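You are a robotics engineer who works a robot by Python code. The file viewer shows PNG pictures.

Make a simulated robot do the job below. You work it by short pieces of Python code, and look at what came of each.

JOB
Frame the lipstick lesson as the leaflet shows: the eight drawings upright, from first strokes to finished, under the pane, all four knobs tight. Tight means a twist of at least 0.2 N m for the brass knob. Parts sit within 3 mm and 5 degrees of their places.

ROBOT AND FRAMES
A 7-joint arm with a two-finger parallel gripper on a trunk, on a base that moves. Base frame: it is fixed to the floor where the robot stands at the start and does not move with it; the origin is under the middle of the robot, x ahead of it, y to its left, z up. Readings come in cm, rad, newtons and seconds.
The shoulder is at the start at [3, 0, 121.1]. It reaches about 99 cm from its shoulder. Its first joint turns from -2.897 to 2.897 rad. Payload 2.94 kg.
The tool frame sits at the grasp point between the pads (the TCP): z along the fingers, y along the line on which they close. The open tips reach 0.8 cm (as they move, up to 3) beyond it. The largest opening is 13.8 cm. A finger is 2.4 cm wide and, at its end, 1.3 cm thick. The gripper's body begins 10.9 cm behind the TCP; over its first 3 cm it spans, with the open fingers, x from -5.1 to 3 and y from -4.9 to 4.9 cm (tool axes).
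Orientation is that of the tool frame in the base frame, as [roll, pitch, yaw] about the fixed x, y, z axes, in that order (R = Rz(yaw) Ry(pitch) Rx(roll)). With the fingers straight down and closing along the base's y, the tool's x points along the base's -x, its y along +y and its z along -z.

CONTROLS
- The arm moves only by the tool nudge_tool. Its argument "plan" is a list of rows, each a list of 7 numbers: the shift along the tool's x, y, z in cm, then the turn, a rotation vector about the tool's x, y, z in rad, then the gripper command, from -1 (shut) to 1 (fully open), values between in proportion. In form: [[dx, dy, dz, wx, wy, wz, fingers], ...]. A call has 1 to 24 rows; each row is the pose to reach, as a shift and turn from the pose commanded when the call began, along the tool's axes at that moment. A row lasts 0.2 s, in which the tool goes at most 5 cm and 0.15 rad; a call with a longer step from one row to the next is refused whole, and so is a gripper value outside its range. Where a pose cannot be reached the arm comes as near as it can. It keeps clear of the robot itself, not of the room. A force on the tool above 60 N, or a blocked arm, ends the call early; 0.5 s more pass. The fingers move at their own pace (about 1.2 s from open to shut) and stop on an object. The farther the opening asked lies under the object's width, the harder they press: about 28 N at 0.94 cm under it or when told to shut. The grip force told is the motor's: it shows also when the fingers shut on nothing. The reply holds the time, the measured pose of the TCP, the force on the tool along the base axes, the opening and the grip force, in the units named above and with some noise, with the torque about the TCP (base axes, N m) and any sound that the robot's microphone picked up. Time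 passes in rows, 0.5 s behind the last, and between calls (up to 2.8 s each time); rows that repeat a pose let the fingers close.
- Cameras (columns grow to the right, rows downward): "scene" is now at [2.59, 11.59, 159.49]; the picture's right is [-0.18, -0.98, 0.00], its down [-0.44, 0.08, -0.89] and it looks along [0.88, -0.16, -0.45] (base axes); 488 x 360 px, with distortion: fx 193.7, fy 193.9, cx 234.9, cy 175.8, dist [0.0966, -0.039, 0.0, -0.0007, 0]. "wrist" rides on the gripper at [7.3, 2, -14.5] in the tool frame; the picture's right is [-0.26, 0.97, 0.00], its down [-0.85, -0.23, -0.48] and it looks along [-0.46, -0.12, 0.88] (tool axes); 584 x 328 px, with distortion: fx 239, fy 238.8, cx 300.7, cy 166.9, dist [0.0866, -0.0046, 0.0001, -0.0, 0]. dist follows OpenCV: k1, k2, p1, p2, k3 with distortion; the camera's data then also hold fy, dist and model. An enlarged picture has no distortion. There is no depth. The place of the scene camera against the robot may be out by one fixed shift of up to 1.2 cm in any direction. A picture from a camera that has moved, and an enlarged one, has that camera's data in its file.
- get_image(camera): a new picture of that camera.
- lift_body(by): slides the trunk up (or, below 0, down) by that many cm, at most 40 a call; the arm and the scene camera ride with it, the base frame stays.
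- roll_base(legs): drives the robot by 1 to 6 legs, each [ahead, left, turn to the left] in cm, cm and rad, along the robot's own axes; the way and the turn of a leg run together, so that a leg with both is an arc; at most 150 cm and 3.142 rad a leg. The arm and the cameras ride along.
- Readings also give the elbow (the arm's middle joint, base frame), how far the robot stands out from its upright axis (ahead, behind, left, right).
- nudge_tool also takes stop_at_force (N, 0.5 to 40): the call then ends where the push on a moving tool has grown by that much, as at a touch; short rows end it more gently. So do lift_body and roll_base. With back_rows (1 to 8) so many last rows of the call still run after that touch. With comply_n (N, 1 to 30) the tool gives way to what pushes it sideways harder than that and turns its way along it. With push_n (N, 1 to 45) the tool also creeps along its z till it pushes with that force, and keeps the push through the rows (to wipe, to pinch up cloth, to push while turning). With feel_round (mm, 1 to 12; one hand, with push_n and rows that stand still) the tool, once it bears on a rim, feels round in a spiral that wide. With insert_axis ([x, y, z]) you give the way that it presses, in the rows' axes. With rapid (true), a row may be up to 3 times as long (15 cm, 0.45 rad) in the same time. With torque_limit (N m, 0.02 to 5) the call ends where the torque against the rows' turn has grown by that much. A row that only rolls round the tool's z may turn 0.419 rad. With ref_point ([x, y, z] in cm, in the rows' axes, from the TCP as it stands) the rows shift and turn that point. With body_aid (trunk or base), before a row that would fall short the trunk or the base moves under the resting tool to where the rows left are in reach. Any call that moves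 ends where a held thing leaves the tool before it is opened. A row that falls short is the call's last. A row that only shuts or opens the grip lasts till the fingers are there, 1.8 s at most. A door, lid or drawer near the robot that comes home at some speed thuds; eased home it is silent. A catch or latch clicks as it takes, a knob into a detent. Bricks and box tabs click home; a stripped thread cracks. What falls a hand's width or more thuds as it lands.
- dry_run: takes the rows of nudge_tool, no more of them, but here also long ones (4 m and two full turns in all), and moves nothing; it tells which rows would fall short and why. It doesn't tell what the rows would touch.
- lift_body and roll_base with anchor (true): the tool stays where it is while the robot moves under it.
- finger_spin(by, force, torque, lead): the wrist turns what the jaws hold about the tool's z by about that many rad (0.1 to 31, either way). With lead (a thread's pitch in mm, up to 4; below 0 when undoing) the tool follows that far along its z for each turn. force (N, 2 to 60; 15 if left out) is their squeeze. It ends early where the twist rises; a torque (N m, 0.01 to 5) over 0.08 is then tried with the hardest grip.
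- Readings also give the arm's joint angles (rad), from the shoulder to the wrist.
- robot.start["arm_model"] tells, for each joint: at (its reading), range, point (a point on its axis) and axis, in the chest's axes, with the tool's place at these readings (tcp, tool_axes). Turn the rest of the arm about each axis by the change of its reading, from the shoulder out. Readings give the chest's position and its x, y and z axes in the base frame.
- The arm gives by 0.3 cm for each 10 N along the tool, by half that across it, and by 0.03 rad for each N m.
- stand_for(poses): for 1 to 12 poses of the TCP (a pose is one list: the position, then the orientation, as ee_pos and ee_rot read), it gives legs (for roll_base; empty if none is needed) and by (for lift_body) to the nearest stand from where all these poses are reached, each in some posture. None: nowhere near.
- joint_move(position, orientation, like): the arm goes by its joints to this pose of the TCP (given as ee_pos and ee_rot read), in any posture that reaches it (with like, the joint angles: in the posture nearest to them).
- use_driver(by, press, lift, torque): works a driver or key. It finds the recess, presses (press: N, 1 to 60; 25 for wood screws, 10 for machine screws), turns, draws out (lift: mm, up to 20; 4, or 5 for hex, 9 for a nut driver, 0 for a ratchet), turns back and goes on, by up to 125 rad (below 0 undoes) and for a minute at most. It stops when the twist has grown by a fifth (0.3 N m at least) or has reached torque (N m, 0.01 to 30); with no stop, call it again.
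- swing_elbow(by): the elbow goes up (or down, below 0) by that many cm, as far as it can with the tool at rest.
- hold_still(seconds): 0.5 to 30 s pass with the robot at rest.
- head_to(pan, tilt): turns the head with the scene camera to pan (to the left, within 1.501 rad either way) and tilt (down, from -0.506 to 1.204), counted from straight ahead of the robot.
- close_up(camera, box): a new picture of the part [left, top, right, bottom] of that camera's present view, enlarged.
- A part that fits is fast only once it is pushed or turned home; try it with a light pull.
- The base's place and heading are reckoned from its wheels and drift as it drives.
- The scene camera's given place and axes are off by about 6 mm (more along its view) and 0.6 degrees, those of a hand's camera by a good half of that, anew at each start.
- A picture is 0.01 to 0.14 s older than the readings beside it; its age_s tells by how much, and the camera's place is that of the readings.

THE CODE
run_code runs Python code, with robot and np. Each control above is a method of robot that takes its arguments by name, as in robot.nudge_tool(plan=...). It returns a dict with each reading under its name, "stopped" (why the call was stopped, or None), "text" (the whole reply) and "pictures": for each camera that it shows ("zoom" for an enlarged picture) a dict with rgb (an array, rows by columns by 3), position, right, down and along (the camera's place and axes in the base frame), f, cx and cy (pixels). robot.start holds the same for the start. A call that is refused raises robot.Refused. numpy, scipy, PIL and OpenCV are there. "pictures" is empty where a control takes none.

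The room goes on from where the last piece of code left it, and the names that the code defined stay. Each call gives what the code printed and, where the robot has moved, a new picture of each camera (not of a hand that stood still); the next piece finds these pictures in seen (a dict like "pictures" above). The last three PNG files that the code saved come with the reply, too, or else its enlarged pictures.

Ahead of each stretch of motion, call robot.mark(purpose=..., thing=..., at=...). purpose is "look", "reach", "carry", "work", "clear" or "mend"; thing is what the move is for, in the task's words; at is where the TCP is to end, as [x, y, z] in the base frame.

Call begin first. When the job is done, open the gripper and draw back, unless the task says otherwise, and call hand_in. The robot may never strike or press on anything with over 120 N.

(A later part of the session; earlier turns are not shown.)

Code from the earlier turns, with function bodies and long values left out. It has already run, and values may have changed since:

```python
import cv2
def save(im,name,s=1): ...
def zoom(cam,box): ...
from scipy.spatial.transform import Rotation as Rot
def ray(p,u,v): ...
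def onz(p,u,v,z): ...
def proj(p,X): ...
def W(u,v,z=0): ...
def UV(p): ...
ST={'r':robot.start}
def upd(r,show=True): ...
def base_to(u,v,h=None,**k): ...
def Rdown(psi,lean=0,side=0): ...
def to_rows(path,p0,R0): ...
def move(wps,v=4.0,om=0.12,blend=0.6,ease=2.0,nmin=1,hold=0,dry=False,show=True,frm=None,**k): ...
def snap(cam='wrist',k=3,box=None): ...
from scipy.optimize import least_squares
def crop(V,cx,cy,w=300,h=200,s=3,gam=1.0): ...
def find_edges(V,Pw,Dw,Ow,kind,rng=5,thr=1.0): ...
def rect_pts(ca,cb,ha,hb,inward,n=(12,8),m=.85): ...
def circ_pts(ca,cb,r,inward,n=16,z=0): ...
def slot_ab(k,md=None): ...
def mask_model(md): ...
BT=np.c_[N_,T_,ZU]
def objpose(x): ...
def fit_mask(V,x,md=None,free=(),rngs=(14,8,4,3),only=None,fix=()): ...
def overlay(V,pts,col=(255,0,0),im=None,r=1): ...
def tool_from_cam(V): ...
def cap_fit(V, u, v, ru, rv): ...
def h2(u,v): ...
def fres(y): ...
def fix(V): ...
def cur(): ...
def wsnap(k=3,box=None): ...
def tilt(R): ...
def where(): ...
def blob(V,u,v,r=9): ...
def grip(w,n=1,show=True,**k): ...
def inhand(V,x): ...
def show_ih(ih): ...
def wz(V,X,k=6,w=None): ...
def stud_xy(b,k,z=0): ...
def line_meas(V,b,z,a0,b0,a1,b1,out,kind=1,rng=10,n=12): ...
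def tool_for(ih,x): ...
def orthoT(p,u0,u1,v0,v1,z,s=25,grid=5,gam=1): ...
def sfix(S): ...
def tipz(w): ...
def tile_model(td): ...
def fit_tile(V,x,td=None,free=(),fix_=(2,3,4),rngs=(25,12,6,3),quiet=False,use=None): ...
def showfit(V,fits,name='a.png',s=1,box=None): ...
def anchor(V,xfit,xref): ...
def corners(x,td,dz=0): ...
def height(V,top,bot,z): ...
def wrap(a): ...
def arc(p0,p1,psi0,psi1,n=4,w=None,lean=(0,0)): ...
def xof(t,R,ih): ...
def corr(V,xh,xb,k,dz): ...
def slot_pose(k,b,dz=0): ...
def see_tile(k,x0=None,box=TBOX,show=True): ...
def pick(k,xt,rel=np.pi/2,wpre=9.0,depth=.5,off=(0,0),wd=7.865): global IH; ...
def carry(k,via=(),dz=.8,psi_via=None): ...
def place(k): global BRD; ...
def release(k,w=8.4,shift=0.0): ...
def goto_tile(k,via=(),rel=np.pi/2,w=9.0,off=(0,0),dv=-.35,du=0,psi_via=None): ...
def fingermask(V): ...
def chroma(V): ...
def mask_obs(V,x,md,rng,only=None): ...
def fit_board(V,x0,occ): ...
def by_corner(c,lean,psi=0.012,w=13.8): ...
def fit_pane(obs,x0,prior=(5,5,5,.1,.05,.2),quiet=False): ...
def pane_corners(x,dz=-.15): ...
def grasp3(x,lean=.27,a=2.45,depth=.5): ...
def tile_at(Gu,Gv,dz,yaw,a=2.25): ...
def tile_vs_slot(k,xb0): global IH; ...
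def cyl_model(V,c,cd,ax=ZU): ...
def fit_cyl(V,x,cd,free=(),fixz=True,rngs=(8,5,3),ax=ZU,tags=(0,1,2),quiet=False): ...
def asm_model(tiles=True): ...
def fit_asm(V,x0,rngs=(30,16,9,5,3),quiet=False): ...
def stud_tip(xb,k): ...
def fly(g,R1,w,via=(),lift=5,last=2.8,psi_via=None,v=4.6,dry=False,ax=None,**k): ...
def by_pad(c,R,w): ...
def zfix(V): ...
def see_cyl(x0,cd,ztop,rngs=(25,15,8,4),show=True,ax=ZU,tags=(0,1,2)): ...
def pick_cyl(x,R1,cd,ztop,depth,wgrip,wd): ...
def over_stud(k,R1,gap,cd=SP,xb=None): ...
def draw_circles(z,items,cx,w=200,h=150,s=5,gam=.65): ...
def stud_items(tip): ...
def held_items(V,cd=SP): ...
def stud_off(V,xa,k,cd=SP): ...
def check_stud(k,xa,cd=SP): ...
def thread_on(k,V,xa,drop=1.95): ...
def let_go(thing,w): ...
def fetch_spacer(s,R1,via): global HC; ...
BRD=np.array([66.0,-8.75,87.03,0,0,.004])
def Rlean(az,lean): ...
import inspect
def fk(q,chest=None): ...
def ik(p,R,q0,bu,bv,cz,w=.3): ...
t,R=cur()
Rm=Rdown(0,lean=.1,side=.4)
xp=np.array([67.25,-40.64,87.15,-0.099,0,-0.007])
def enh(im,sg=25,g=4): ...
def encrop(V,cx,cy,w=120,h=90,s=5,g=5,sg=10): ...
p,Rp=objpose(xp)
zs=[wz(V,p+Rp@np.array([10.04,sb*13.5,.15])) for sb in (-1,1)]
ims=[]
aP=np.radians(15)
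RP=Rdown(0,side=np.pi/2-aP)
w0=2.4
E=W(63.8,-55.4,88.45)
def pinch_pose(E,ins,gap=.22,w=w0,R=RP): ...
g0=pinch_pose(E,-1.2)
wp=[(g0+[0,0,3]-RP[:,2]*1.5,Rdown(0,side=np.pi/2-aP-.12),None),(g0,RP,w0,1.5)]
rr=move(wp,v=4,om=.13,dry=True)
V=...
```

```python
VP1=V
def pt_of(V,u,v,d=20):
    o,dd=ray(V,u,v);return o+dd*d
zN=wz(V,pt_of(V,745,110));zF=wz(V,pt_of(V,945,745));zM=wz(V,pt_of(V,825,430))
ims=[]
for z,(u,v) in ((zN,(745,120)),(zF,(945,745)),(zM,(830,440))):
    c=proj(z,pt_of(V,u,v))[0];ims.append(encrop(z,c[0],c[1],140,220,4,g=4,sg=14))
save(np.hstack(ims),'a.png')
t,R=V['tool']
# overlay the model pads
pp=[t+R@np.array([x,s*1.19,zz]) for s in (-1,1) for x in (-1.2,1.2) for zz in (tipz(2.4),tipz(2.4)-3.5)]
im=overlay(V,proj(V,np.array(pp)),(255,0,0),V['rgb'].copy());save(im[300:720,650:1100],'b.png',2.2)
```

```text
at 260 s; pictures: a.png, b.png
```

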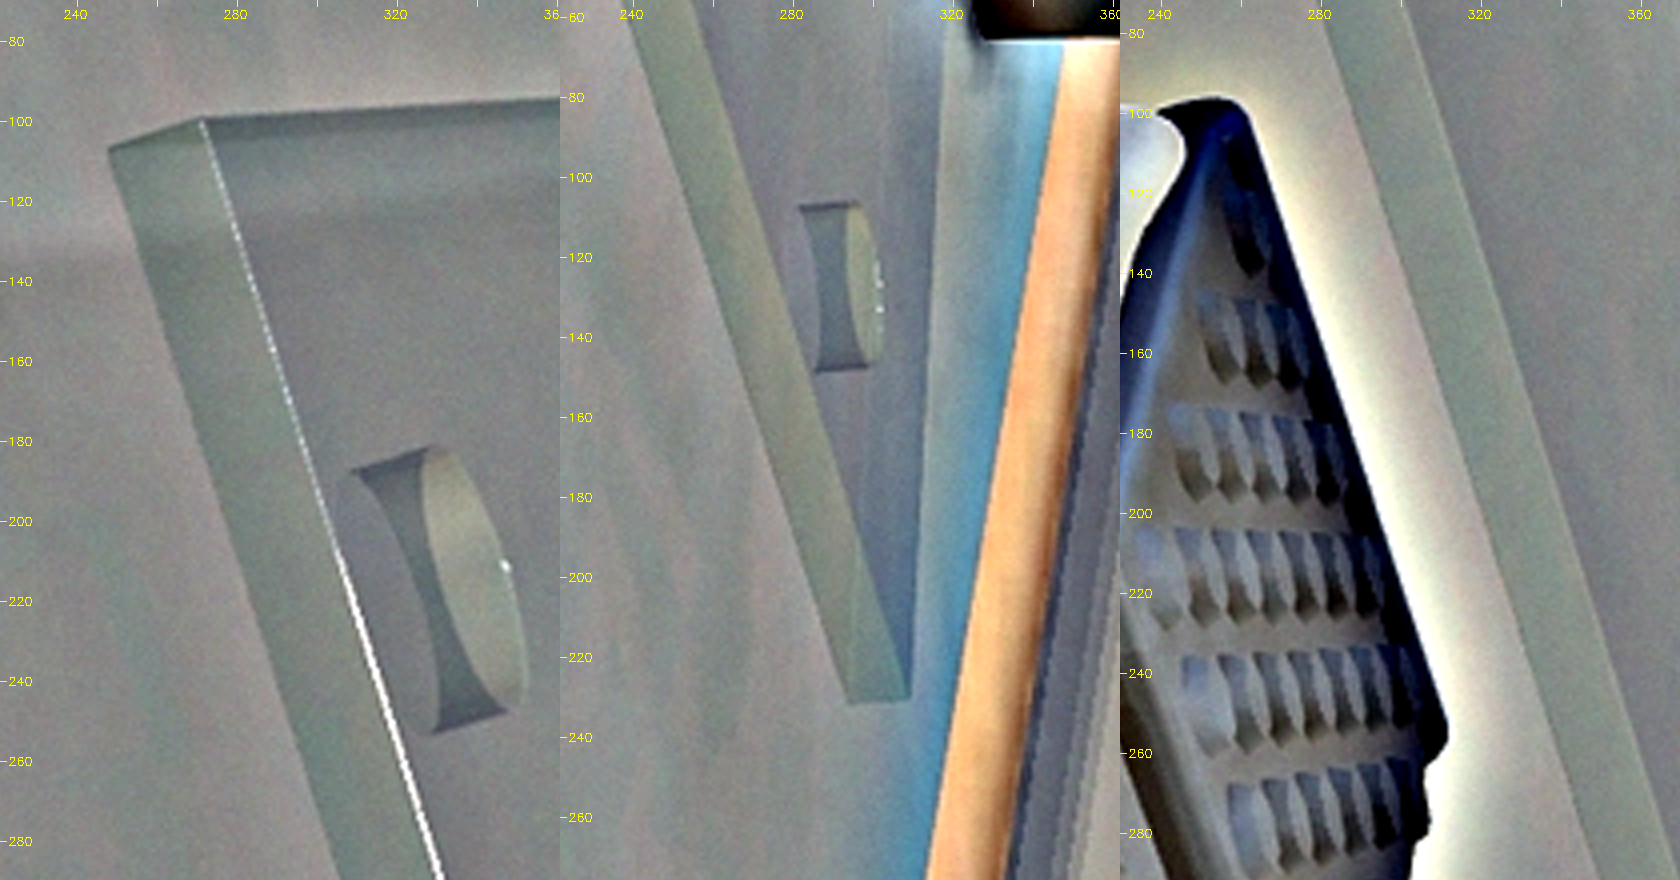

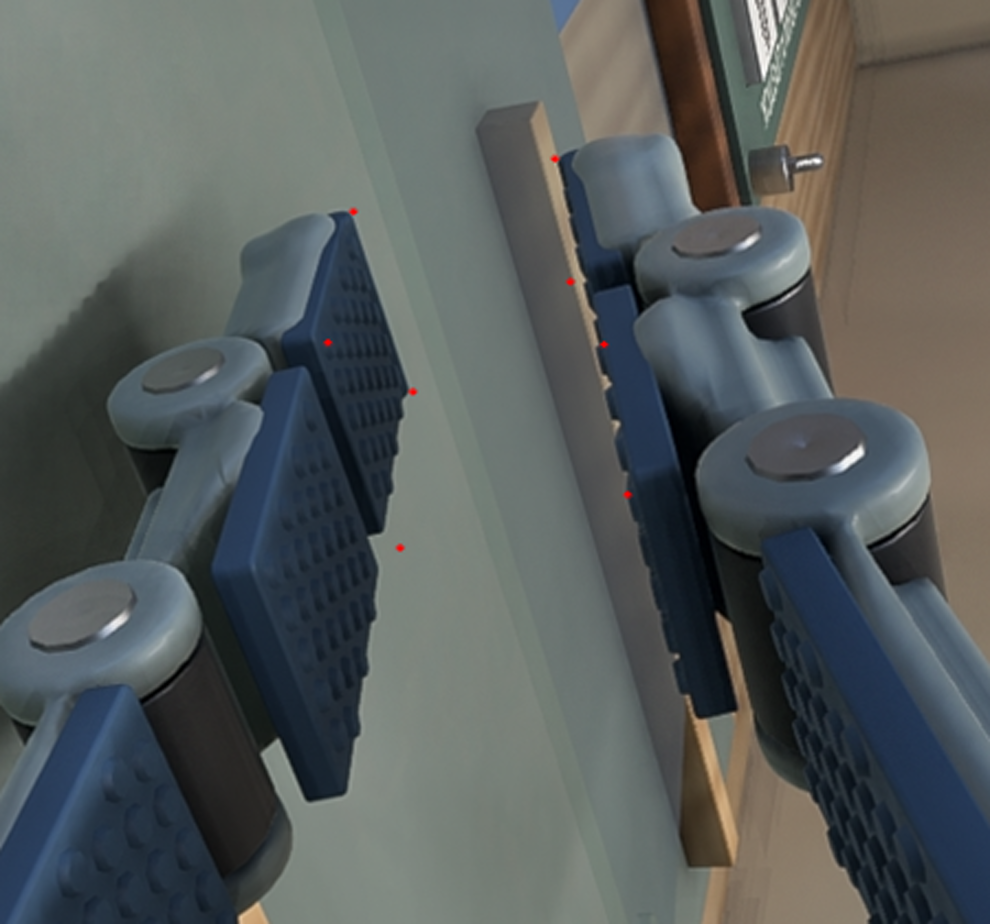

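```python
obs=[(zN,'pt',(-11.3,-14.76,-.15),(248,107)),(zN,'pt',(-11.3,-14.76,.15),(271.5,99.5)),(zN,'pt',(-10.04,-13.5,.15),(339.5,214)),
     (zF,'pt',(11.3,-14.76,-.15),(294,231.5)),(zF,'pt',(11.3,-14.76,.15),(309,230.5)),(zF,'pt',(10.04,-13.5,.15),(297.5,127)),(V,'pt',(-11.3,14.76,.15),(890,71.5))]
xp1=fit_pane(obs,xp,prior=(.5,.5,.5,.01,.01,.02))
t,R=V['tool'];c=pane_corners(xp1);ce=(R.T@(c-t).T).T;print(ce)
s=(0-ce[2,0])/(ce[1,0]-ce[2,0]);print('edge underside at x=0',ce[2]+s*(ce[1]-ce[2]),'tipz',tipz(2.4))
for z in (V,zN,zF,zM): print(UV(np.array(z['position'])))
# tray height from the left bar's near end
print(UV(onz(V,868,354,85.9)),UV(onz(V,888,348,87.1)),UV(onz(V,962,694,85.9)),UV(onz(V,982,693,87.1)))
```

```text
pane [66.9222, -41.0693, 86.8006, -0.1141, -0.0013, -0.0043] res [-0.6  0.7  0.7 -0.2 -0.1 -0.5 -0.8 -0.1  0.5 -0.2  0.3  0.3  0.3  0. ] sd [0.023 0.021 0.027 0.002 0.001 0.002]
[[ 78.288 -26.471  84.986]
 [ 78.157 -55.799  88.346]
 [ 55.557 -55.702  88.317]
 [ 55.688 -26.374  84.957]]
[[-14.456   3.249  33.   ]
 [-14.31   -1.045   3.794]
 [  8.289  -1.05    3.908]
 [  8.143   3.244  33.114]]
edge underside at x=0 [ 0.    -1.048  3.866] tipz 2.8551029404929857
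[ 56.699 -72.745  95.949]
[ 56.699 -72.745  95.949]
[ 56.699 -72.745  95.949]
[ 56.699 -72.745  95.949]
[ 65.766 -44.597  85.9  ] [ 65.389 -45.469  87.1  ] [ 85.138 -44.898  85.9  ] [ 84.758 -45.21   87.1  ]
at 260 s; pictures: none, as the robot has not moved
```

```python
t,R=V['tool']
r=move([(t+R[:,2]*1.5-R[:,1]*.04,RP,None,.9),(t+R[:,2]*3.9+R[:,1]*.03,RP,None,.9)],ease=1,blend=.3,stop_at_force=3)
V=wsnap();save(V['rgb'][:800,500:1300],'a.png',1.3);print(proj(V,pane_corners(xp1)))
```

```text
t 262.5 stopped None pos [70.67, -46.16, 89.49] uvz [ 63.925 -55.124  89.49 ] rot [1.831, 0.0, -3.006] F [0.0, -0.4, -0.2] T [-0.04, 0.02, 0.01] open 2.38 0.1 q [0.524, 1.567, 0.232, 0.782, 0.859, 1.604, -0.799] base [10.66, -54.03, 0.134] chest [10.26, -54.1, 121.22]
   ["joints allow a turn about the tool's z of: [3.84, -2.269]"]
[[974.79  453.989]
 [957.59  883.081]
 [683.986  81.391]
 [888.255  71.376]]
at 262 s; pictures: scene, wrist, a.png
```

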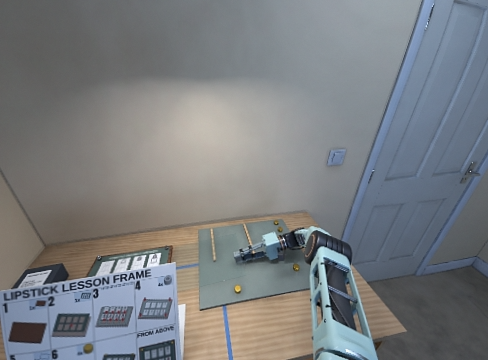

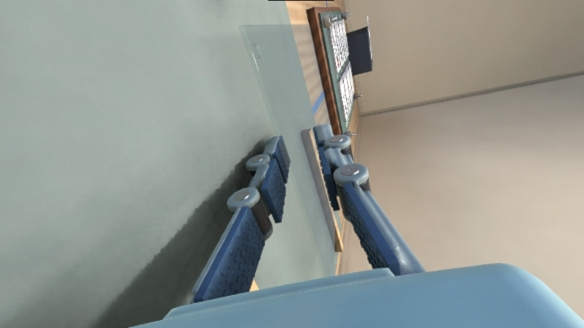

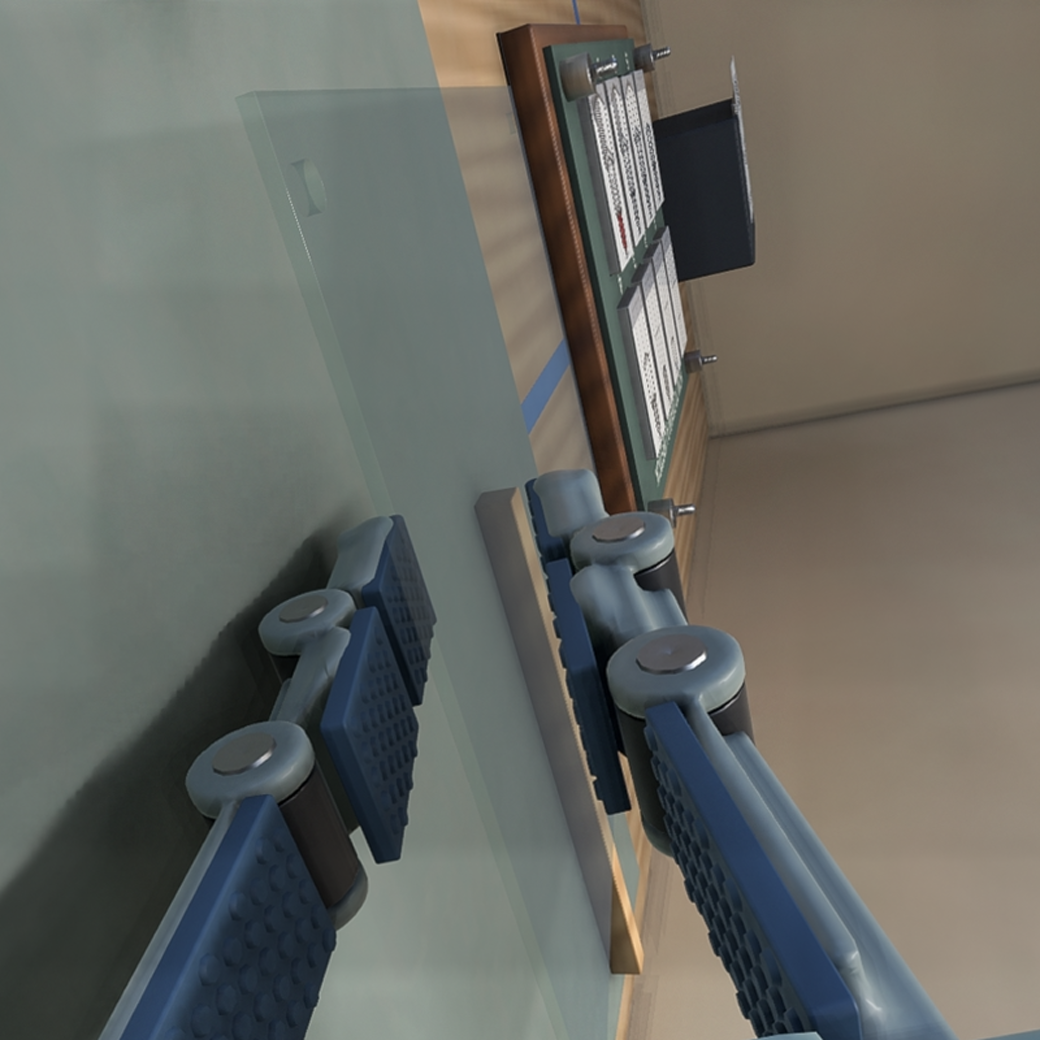

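```python
robot.mark(purpose='carry',thing='pane',at=W(62.8,-23.4,91).tolist())
t,R=cur()
RT=lambda a:Rdown(0,side=np.pi/2-np.radians(a))
p1=t+W(0,.3,1.35)
rows=[(t+(p1-t)*s,RT(15-4.5*s),w) for s,w in ((.1,1.6),(.35,1.0),(.65,0),(.9,0),(1,0),(1,0),(1,0))]
r=upd(robot.nudge_tool(plan=to_rows(rows,t,R)));ST['w']=0;ST['cmd']=rows[-1][:2]
print(r['text'])
V=wsnap();save(V['rgb'][:800,500:1300],'a.png',1.3)
```

```text
t 264.0 stopped None pos [70.49, -45.99, 90.78] uvz [ 63.769 -54.931  90.78 ] rot [1.759, 0.0, -3.009] F [0.2, -0.5, -0.9] T [-0.12, 0.02, 0.02] open 0.28 24.9 q [0.536, 1.587, 0.26, 0.761, 0.876, 1.651, -0.787] base [10.66, -54.03, 0.134] chest [10.28, -54.11, 121.22]
   ['mean force: [0.03, -0.31, -1.67]', "joints allow a turn about the tool's z of: [3.84, -2.269]"]
time_s: 264.0
ee_pos: [70.49, -45.99, 90.78]
ee_rot: [1.759, 0.0, -3.009]
ft_force: [0.2, -0.5, -0.9]
mean force: [0.03, -0.31, -1.67]
ft_torque: [-0.12, 0.02, 0.02]
opening: 0.28
gripper_force: 24.9
joint angles: [0.536, 1.587, 0.26, 0.761, 0.876, 1.651, -0.787]
elbow: [46.64, -67.07, 116.95]
joints allow a turn about the tool's z of: [3.84, -2.269]
trunk travel left (down, up): [-43.2, 2.1]
robot x, y, heading: [10.66, -54.03, 0.134]
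stands out: [65.8, 28.3, 28.3, 31.2]
chest position: [10.28, -54.11, 121.22]
chest axes: [[0.9912, 0.1327, -0.0001], [-0.1327, 0.9912, 0.0], [0.0001, 0.0, 1.0]]
head pan, tilt: [-0.178, 0.468]
at 264 s; pictures: scene, wrist, a.png
```

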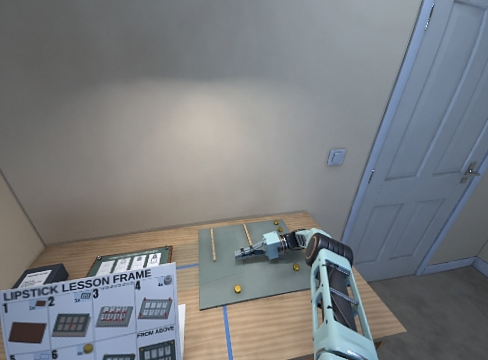

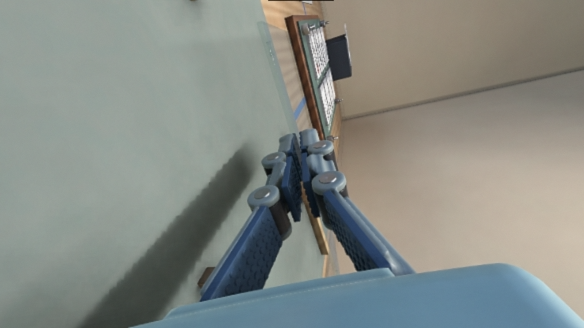

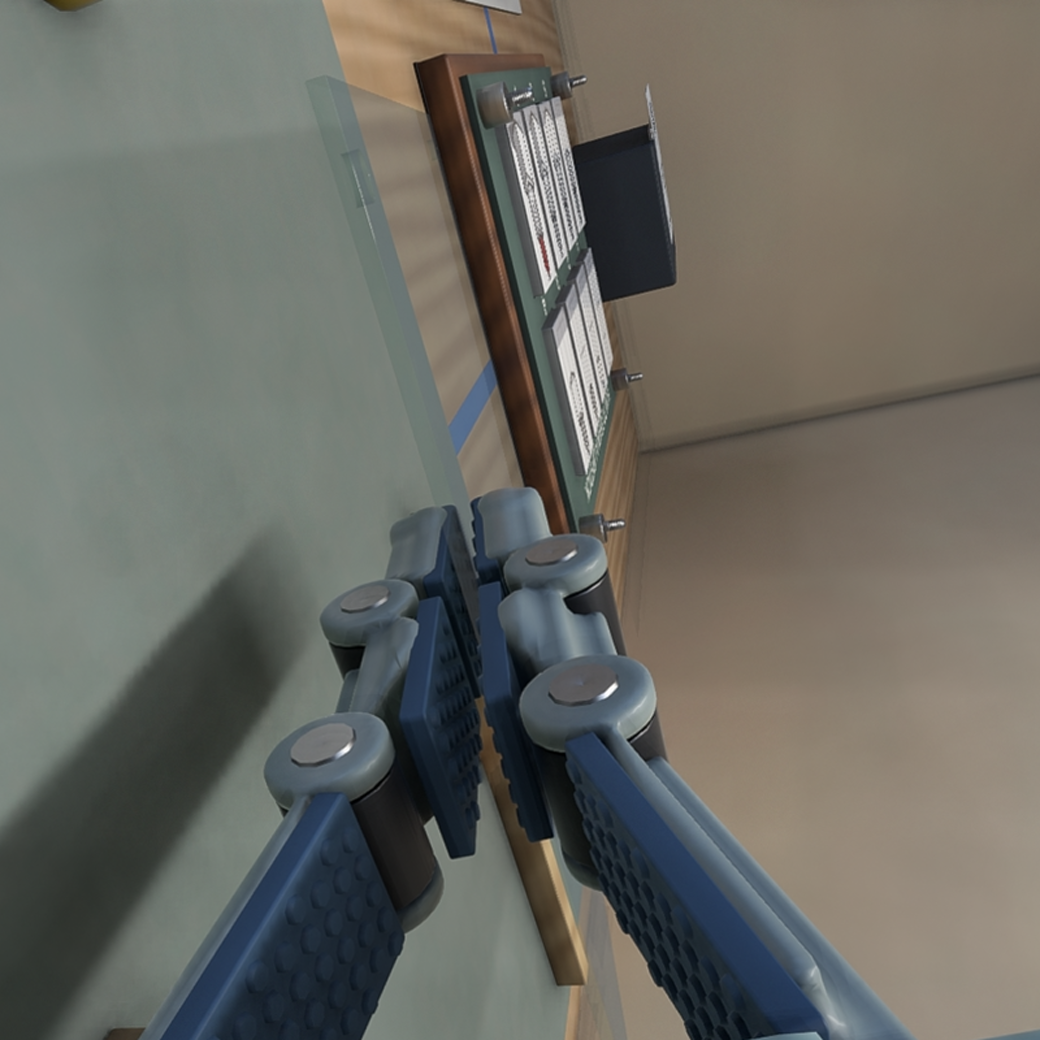

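```python
t,R=cur()
r=move([(t+W(-.15,-.1,1.5),RT(9),None,.8),(t+W(-.8,0,3.5),RT(4.5),None,.8)],om=.03,ease=2,hold=2)
print(r['mean force'],r['ft_torque'])
V=wsnap();save(V['rgb'][:800,500:1300],'a.png',1.3)
```

```text
t 265.9 stopped None pos [69.71, -46.22, 94.18] uvz [ 62.965 -55.056  94.18 ] rot [1.644, 0.003, -3.008] F [0.2, -0.6, -2.9] T [-0.35, 0.05, 0.0] open 0.28 25.4 q [0.574, 1.56, 0.305, 0.826, 0.906, 1.707, -0.796] base [10.66, -54.03, 0.134] chest [10.29, -54.1, 121.22]
   ['mean force: [-0.15, -0.18, -2.16]', "joints allow a turn about the tool's z of: [3.84, -2.618]"]
[-0.15, -0.18, -2.16] [-0.35, 0.05, 0.0]
at 266 s; pictures: scene, wrist, a.png
```

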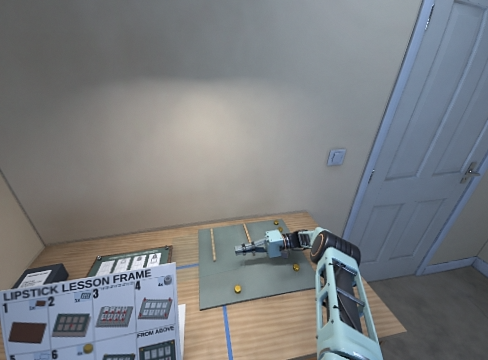

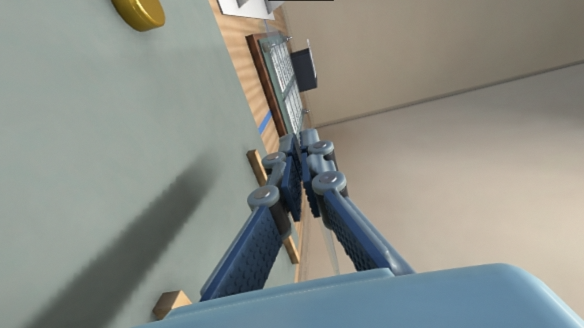

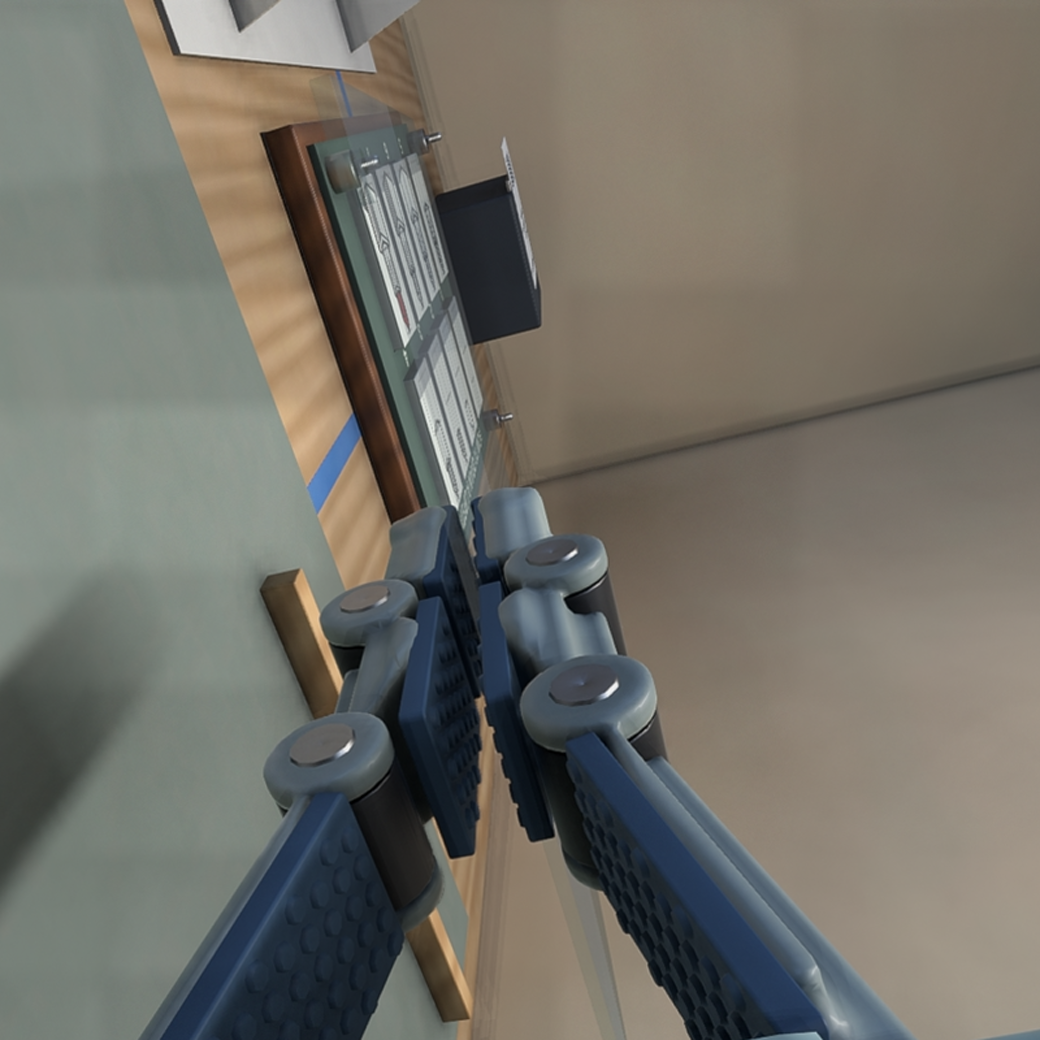

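```python
t,R=V['tool']
# guess: edge at z=0 in tool, centre x=-3.2
def pane_from_tool(t,R,c=(-3.2,0,14.7),sag=.02):
    Rp=R@Rot.from_rotvec([sag,0,0]).as_matrix()@np.c_[[-1,0,0],[0,0,1],[0,1,0]]
    p=t+R@np.array([c[0],c[1],0])+Rp[:,1]*c[2]
    return np.r_[UV(p),Rot.from_matrix(BT.T@Rp).as_euler('xyz')]
xg=pane_from_tool(t,R);print(xg);p,Rp=objpose(xg)
zN=wz(V,p+Rp@np.array([-10.5,-5,0]));zF=wz(V,p+Rp@np.array([7,-14,0]));zL=wz(V,p+Rp@np.array([6,14,0]))
def markp(z,x,im=None):
    p,Rp=objpose(x);pts=[p+Rp@np.array([a*sa,b*sb,zz]) for a,b in ((11.3,14.76),(10.04,13.5)) for sa in (-1,1) for sb in (-1,1) for zz in (-.15,.15)]
    return proj(z,np.array(pts))
print(markp(zN,xg).round(0).tolist())
save(encrop(zN,292,164,300,328,4,g=3,sg=14),'a.png')
save(np.hstack([encrop(zF,292,164,200,328,3,g=3,sg=14),encrop(zL,292,164,200,328,3,g=4,sg=14)]),'b.png')
```

```text
[ 66.14  -40.487  92.725  -0.094  -0.003  -0.001]
[[171.0, 80.0], [204.0, 69.0], [327.0, 118.0], [338.0, 115.0], [671.0, 1683.0], [690.0, 1679.0], [528.0, 859.0], [537.0, 857.0], [233.0, 228.0], [263.0, 219.0], [339.0, 171.0], [350.0, 167.0], [643.0, 1561.0], [662.0, 1557.0], [522.0, 842.0], [531.0, 840.0]]
at 266 s; pictures: a.png, b.png
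```

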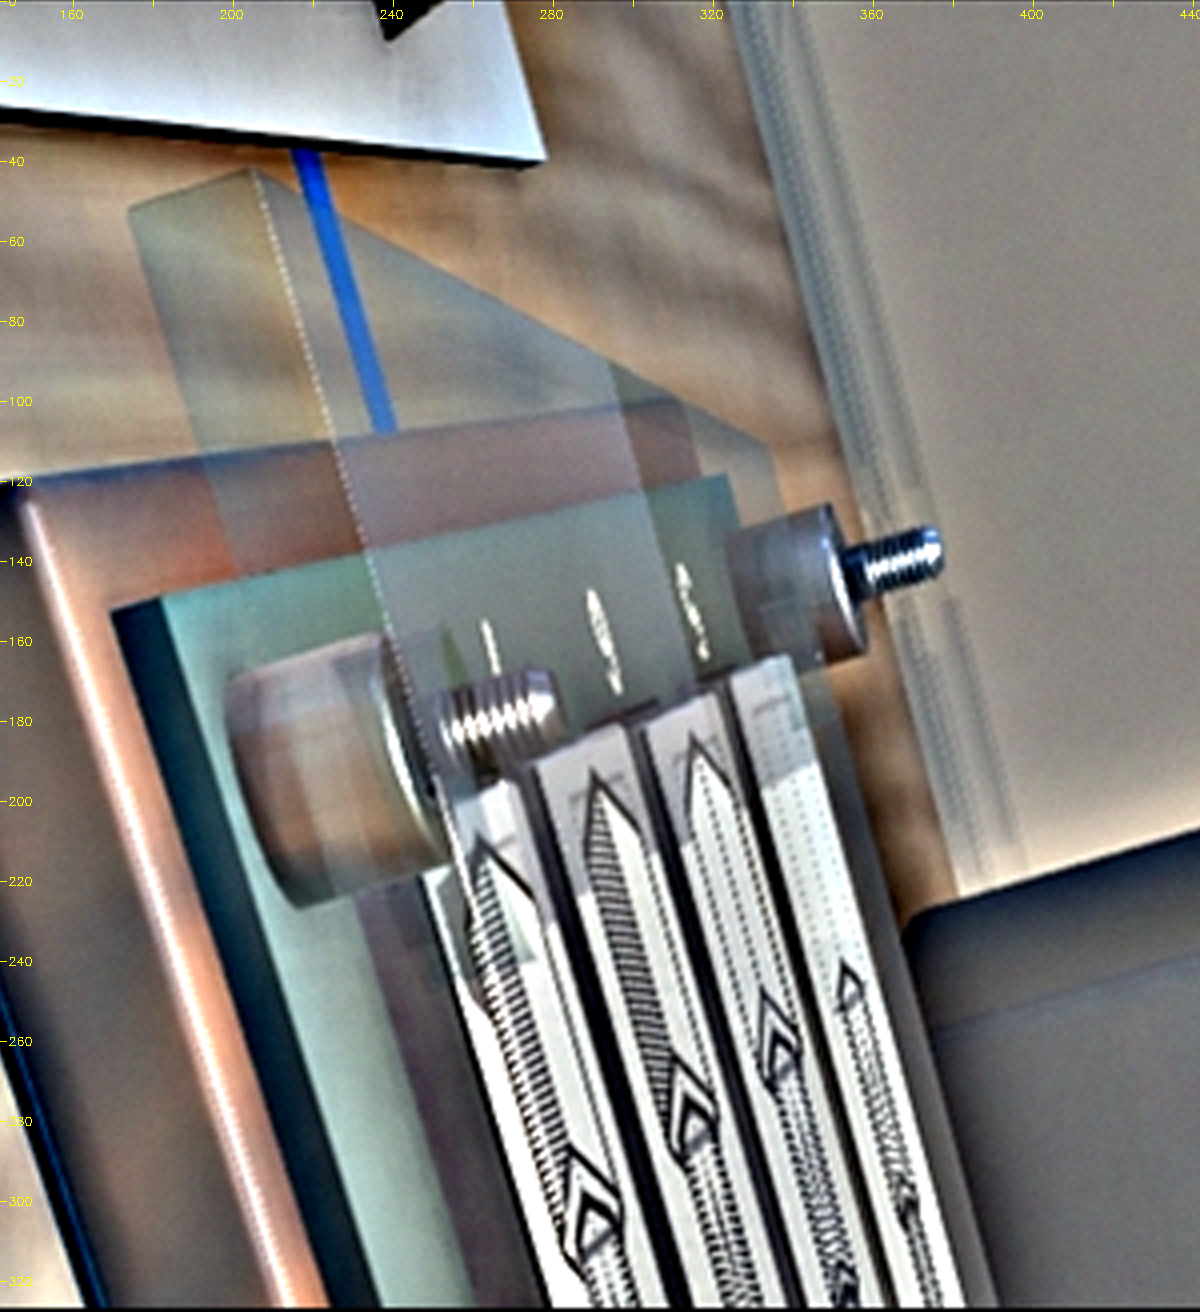

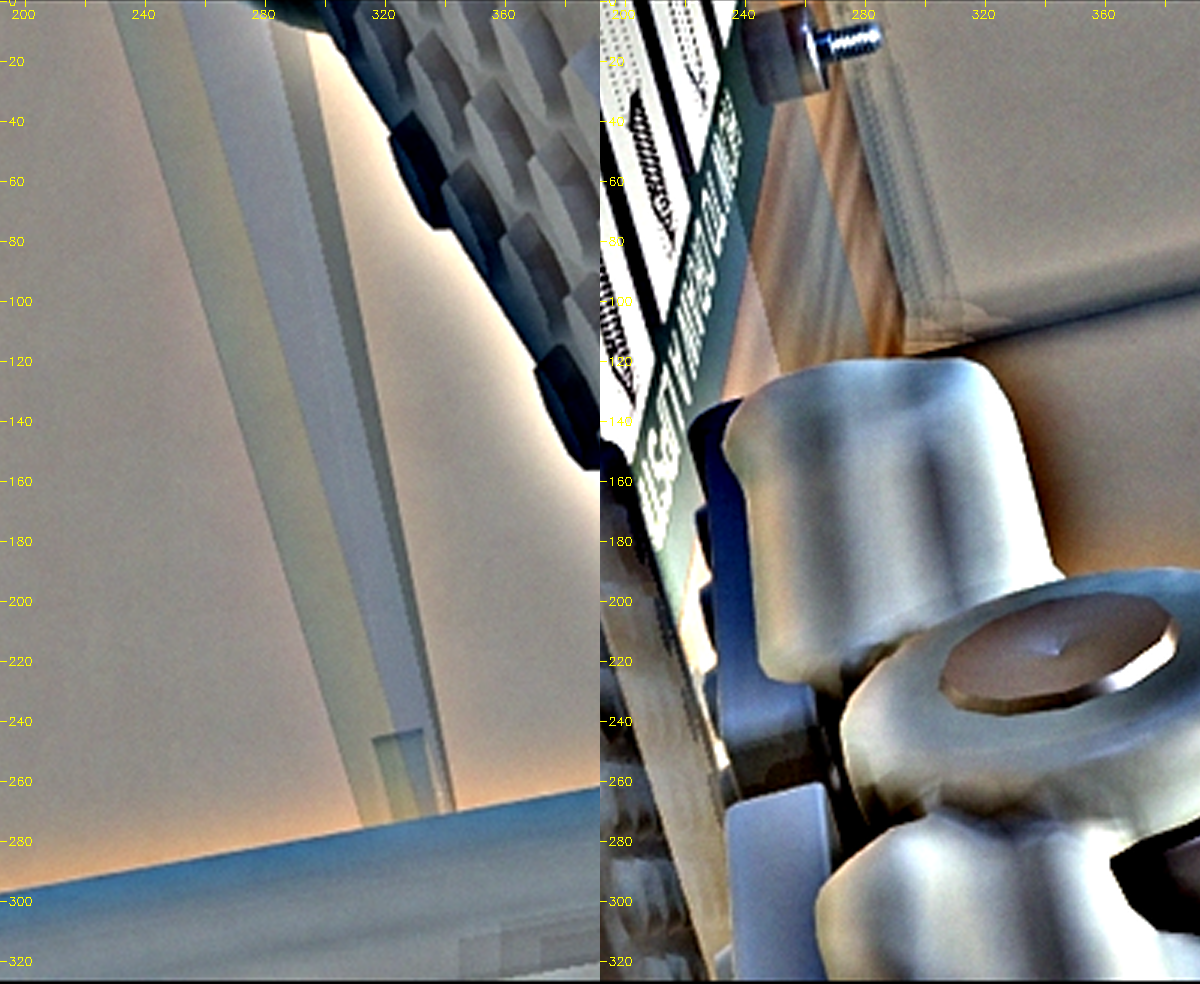

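```python
def fit_pane2(obs,x0,prior=(5,5,5,.1,.05,.2),quiet=False):
    x0=np.array(x0,float)
    def res(x):
        p,R=objpose(x);o=[]
        for V,kd,m,uv in obs:
            if kd=='pt': o+=list(proj(V,p+R@np.array(m,float))[0]-uv)
            elif kd=='line':
                A,B=[p+R@np.array(q,float) for q in m];oo,d=ray(V,*uv);nrm=np.cross(A-oo,B-oo);o.append(V['f']*d@nrm/np.linalg.norm(nrm))
            else:
                A=p+R@np.array([m[0],m[1],0]);oo,d=ray(V,*uv);nrm=np.cross(R[:,2],d);nrm/=np.linalg.norm(nrm)
                o.append(V['f']*((oo-A)@nrm-m[2]*.365)/np.linalg.norm(A-oo))
        return np.r_[o,(x-x0)/np.array(prior)]
    s=least_squares(res,x0)
    if not quiet:
        print('pane',s.x.round(4).tolist(),'res',s.fun[:-6].round(1),'sd',np.sqrt(np.diag(np.linalg.inv(s.jac.T@s.jac))).round(3))
    return s.x
Ha,Hb=11.3,14.76
RE=lambda z:((-Ha,-Hb,z),(Ha,-Hb,z));LE=lambda z:((-Ha,Hb,z),(Ha,Hb,z));FE=lambda z:((Ha,-Hb,z),(Ha,Hb,z));NE=lambda z:((-Ha,-Hb,z),(-Ha,Hb,z))
obs=[(zN,'pt',(-Ha,-Hb,-.15),(174,52.5)),(zN,'pt',(-Ha,-Hb,.15),(205.5,42)),(zN,'pt',(-Ha,Hb,.15),(334,111.5)),(zN,'line',LE(.15),(358,197)),(zL,'line',LE(.15),(283,115)),
 (zF,'line',RE(-.15),(227,0)),(zF,'line',RE(-.15),(312,275)),(zF,'line',RE(.15),(250,8)),(zF,'line',FE(.15),(294,12)),(zF,'line',FE(.15),(343.5,270)),
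 (zF,'tan',(10.04,-13.5,1),(324,244.5)),(zN,'tan',(-10.04,-13.5,1),(251,156.5))]
xh=fit_pane2(obs,xg,prior=(1,1,1,.03,.03,.03))
def rel(V,x):
    t,R=V['tool'];p,Rp=objpose(x);return R.T@(p-t),R.T@Rp
PIH=rel(V,xh);print(PIH)
def holes(x,z=-.15):
    p,Rp=objpose(x);return {k:p+Rp@np.array([a*10.04,b*13.5,z]) for k,(a,b) in dict(NR=(-1,-1),NL=(-1,1),FR=(1,-1),FL=(1,1)).items()}
for k,h in holes(xh).items(): print(k,UV(h))
print(markp(zN,xh).round(1).tolist())
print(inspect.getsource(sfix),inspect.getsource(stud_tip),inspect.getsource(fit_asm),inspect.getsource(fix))
S=sfix(snap('scene',6,(150,210,260,300)));q=proj(S,pane_corners(xh,.15));print(q)
save(overlay(S,q,(255,0,0),enh(S['rgb'],14,3)),'a.png',1.4)
```

```text
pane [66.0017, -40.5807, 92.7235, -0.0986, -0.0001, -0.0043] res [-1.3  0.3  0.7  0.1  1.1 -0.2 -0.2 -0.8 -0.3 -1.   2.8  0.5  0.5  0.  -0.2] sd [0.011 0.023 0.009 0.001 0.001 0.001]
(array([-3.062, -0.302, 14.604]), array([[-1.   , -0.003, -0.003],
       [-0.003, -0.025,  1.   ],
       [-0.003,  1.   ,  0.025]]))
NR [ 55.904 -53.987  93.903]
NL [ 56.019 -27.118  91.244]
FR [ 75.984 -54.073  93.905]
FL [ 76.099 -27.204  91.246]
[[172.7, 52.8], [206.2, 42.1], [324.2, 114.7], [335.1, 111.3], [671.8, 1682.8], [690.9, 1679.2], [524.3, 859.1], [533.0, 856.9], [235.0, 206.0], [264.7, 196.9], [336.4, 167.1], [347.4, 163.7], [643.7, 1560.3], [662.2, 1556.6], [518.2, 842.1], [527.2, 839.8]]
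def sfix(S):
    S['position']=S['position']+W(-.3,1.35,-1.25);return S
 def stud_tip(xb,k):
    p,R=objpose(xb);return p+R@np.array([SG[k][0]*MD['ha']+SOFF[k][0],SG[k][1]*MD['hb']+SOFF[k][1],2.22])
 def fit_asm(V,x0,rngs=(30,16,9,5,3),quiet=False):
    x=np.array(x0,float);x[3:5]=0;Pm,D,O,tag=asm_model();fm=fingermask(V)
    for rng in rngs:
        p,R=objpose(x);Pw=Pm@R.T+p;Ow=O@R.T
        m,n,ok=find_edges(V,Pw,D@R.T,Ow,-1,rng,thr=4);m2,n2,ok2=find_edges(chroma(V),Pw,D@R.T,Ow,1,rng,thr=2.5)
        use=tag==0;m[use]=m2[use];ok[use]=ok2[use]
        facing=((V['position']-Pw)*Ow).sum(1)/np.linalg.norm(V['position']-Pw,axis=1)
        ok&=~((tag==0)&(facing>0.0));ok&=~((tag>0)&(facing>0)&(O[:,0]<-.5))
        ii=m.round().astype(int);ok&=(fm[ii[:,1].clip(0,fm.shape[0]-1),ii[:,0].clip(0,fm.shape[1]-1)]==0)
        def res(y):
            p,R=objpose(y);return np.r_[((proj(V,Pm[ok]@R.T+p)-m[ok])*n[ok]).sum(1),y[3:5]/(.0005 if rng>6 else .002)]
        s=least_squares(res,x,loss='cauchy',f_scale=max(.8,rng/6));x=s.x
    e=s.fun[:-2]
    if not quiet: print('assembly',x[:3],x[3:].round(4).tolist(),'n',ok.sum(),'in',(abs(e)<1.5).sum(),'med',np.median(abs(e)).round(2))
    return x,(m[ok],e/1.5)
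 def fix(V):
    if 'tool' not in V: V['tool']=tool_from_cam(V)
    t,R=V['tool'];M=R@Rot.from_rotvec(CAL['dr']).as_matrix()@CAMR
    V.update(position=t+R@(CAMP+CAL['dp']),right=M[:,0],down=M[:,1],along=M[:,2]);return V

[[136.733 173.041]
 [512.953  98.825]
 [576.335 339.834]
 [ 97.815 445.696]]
at 266 s; pictures: a.png
```

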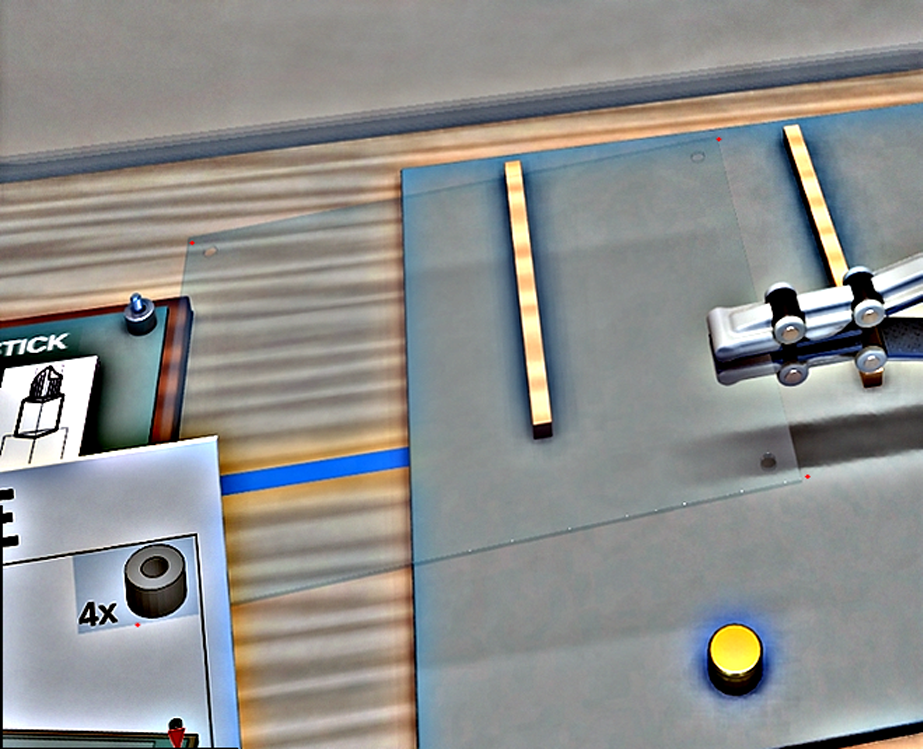

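```python
for k,z,uv in (('NL',zN,(377,137)),('NR',zN,(283,173.5)),('FL',zL,(285,11))): print(k,proj(z,stud_tip(BRD,k)),uv)
def tool_for_pane(mid,tiltdeg,yaw,roll=0):
    """mid = point midway between the two left holes' undersides"""
    Rp=BT@Rot.from_euler('z',yaw).as_matrix()@Rot.from_euler('y',roll).as_matrix()@Rot.from_euler('x',-np.radians(tiltdeg)).as_matrix()
    p=mid-Rp@np.array([0,13.5,-.15]);R=Rp@PIH[1].T;return p-R@PIH[0],R
mid=.5*(stud_tip(BRD,'NL')+stud_tip(BRD,'FL'))+W(-.15,0,0);print(UV(mid))
g,Rg=tool_for_pane(mid+[0,0,1.0],5.5,.005)
t,R=V['tool'];tc,Rc=cur()
Rcmd=Rg@R.T@Rc   # allow for the arm's give under the load
print(UV(g),Rot.from_matrix(R.T@Rc).as_rotvec(),UV(tc-t))
wp=[(g+W(0,-5,1.0),Rcmd,None),(g,Rcmd,None,1.2)]
rr=move(wp,v=3.0,ease=3,dry=True)
if 'every row' in rr['text']:
    r=move(wp,v=3.0,ease=3,hold=1)
    V=wsnap();save(V['rgb'][:800,500:1300],'a.png',1.3)
```

```text
NL [[385.251 145.733]] (377, 137)
NR [[293.194 182.064]] (283, 173.5)
FL [[291.366  15.396]] (285, 11)
[65.901  4.738 89.25 ]
[ 63.021 -23.255  93.027] [0. 0. 0.] [0. 0. 0.]
17 rows; every row is in reach
t 269.7 stopped None pos [65.48, -14.62, 93.16] uvz [ 62.963 -23.174  93.16 ] rot [1.646, 0.003, -3.003] F [-0.2, -0.4, -2.1] T [-0.38, 0.03, 0.0] open 0.28 24.7 q [0.209, 1.491, 0.497, 1.175, 1.122, 1.168, -0.955] base [10.66, -54.03, 0.134] chest [10.29, -54.09, 121.19]
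   ["joints allow a turn about the tool's z of: [4.014, -2.793]"]
at 270 s; pictures: scene, wrist, a.png
```

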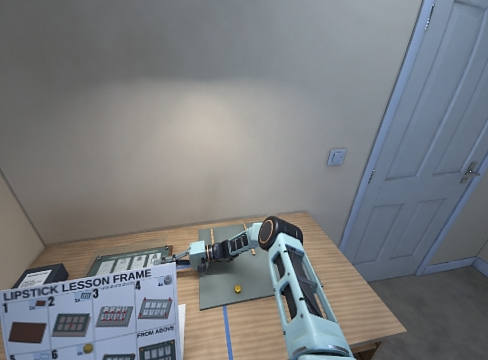

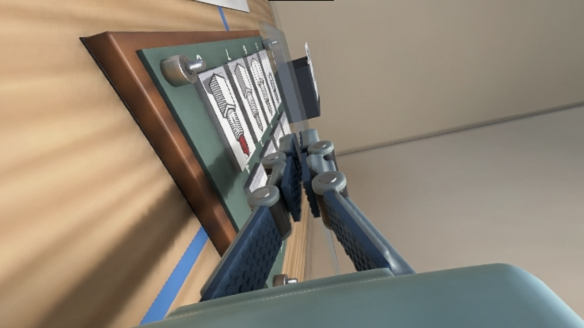

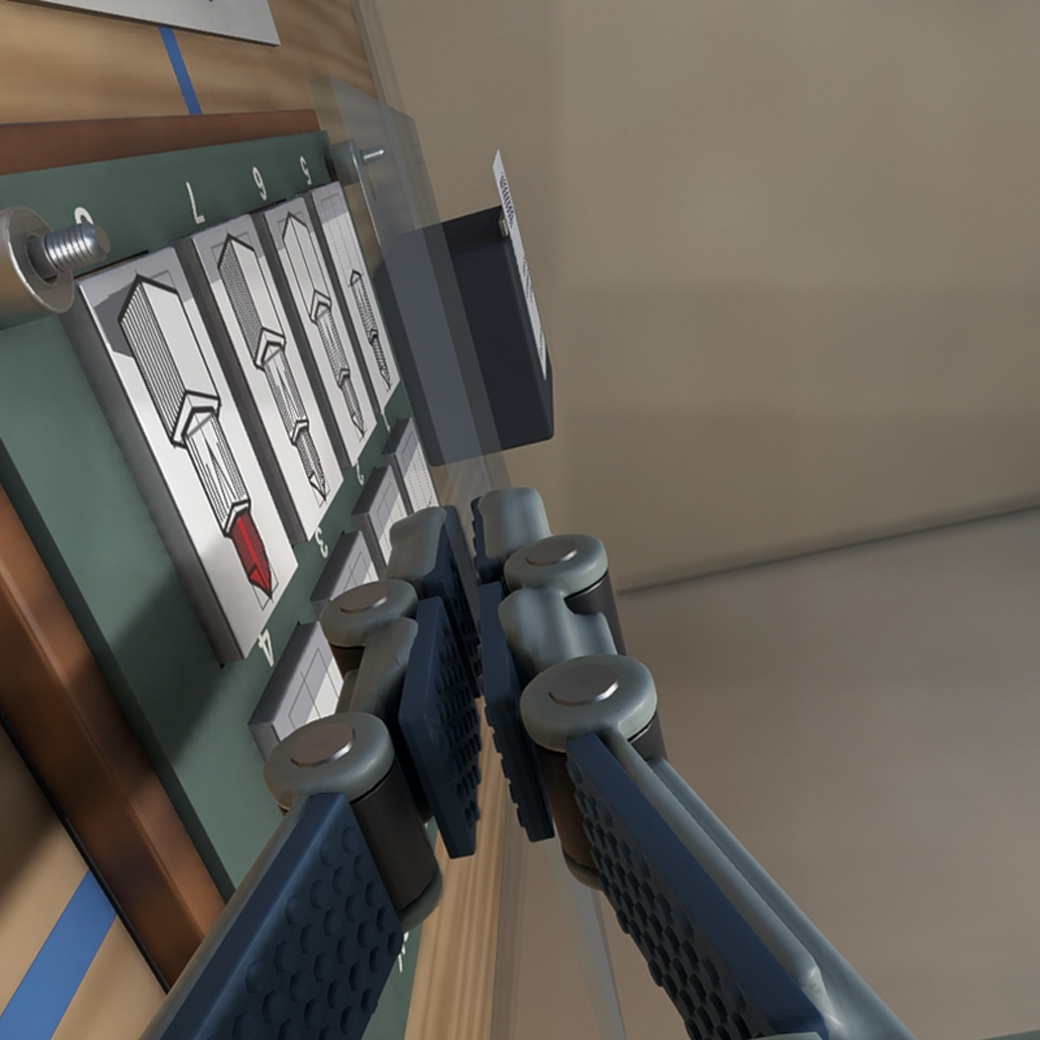

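```python
def pane_now(V):
    t,R=V['tool'];return np.r_[UV(t+R@PIH[0]),Rot.from_matrix(BT.T@R@PIH[1]).as_euler('xyz')]
xh=pane_now(V);H=holes(xh)
xb0=np.array(BRD,float)+[-.15,0,0,0,0,0]
zNR=wz(V,stud_tip(xb0,'NR'));zFR=wz(V,stud_tip(xb0,'FR'));zNL=wz(V,.5*(H['NL']+H['NR']))
for z,k in ((zNR,'NR'),(zFR,'FR'),(zNL,'NL')): print(k,proj(z,stud_tip(xb0,k)),proj(z,H[k]))
print(markp(zNL,xh).round(1).tolist())
c=proj(zNR,stud_tip(xb0,'NR'))[0];c2=proj(zFR,stud_tip(xb0,'FR'))[0]
save(np.hstack([crop(zNR,c[0]-40,c[1]+10,200,200,4,.7),crop(zFR,c2[0]-25,c2[1],160,160,5,.7)]),'a.png')
save(encrop(zNL,280,130,220,240,5,g=3,sg=14),'b.png')
S=sfix(snap('scene',6,(85,230,185,275)));save(enh(S['rgb'],14,2.5),'c.png',2.5);print({k:(proj(S,H[k])[0]*2.5).round(0) for k in H})
```

```text
NR [[288.425 161.975]] [[637.675  72.732]]
FR [[291.916 165.953]] [[513.886 143.352]]
NL [[282.95  149.718]] [[318.921 149.463]]
[[155.5, 35.3], [188.9, 24.6], [306.7, 97.1], [317.6, 93.7], [653.8, 1662.6], [672.8, 1659.0], [506.5, 840.3], [515.3, 838.1], [217.8, 188.3], [247.3, 179.2], [318.9, 149.5], [330.0, 146.1], [625.8, 1540.3], [644.3, 1536.6], [500.4, 823.3], [509.5, 821.0]]
{'NR': array([1024.,  771.]), 'NL': array([-189., 1043.]), 'FR': array([1142.,  159.]), 'FL': array([184., 353.])}
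at 270 s; pictures: a.png, b.png, c.png
```

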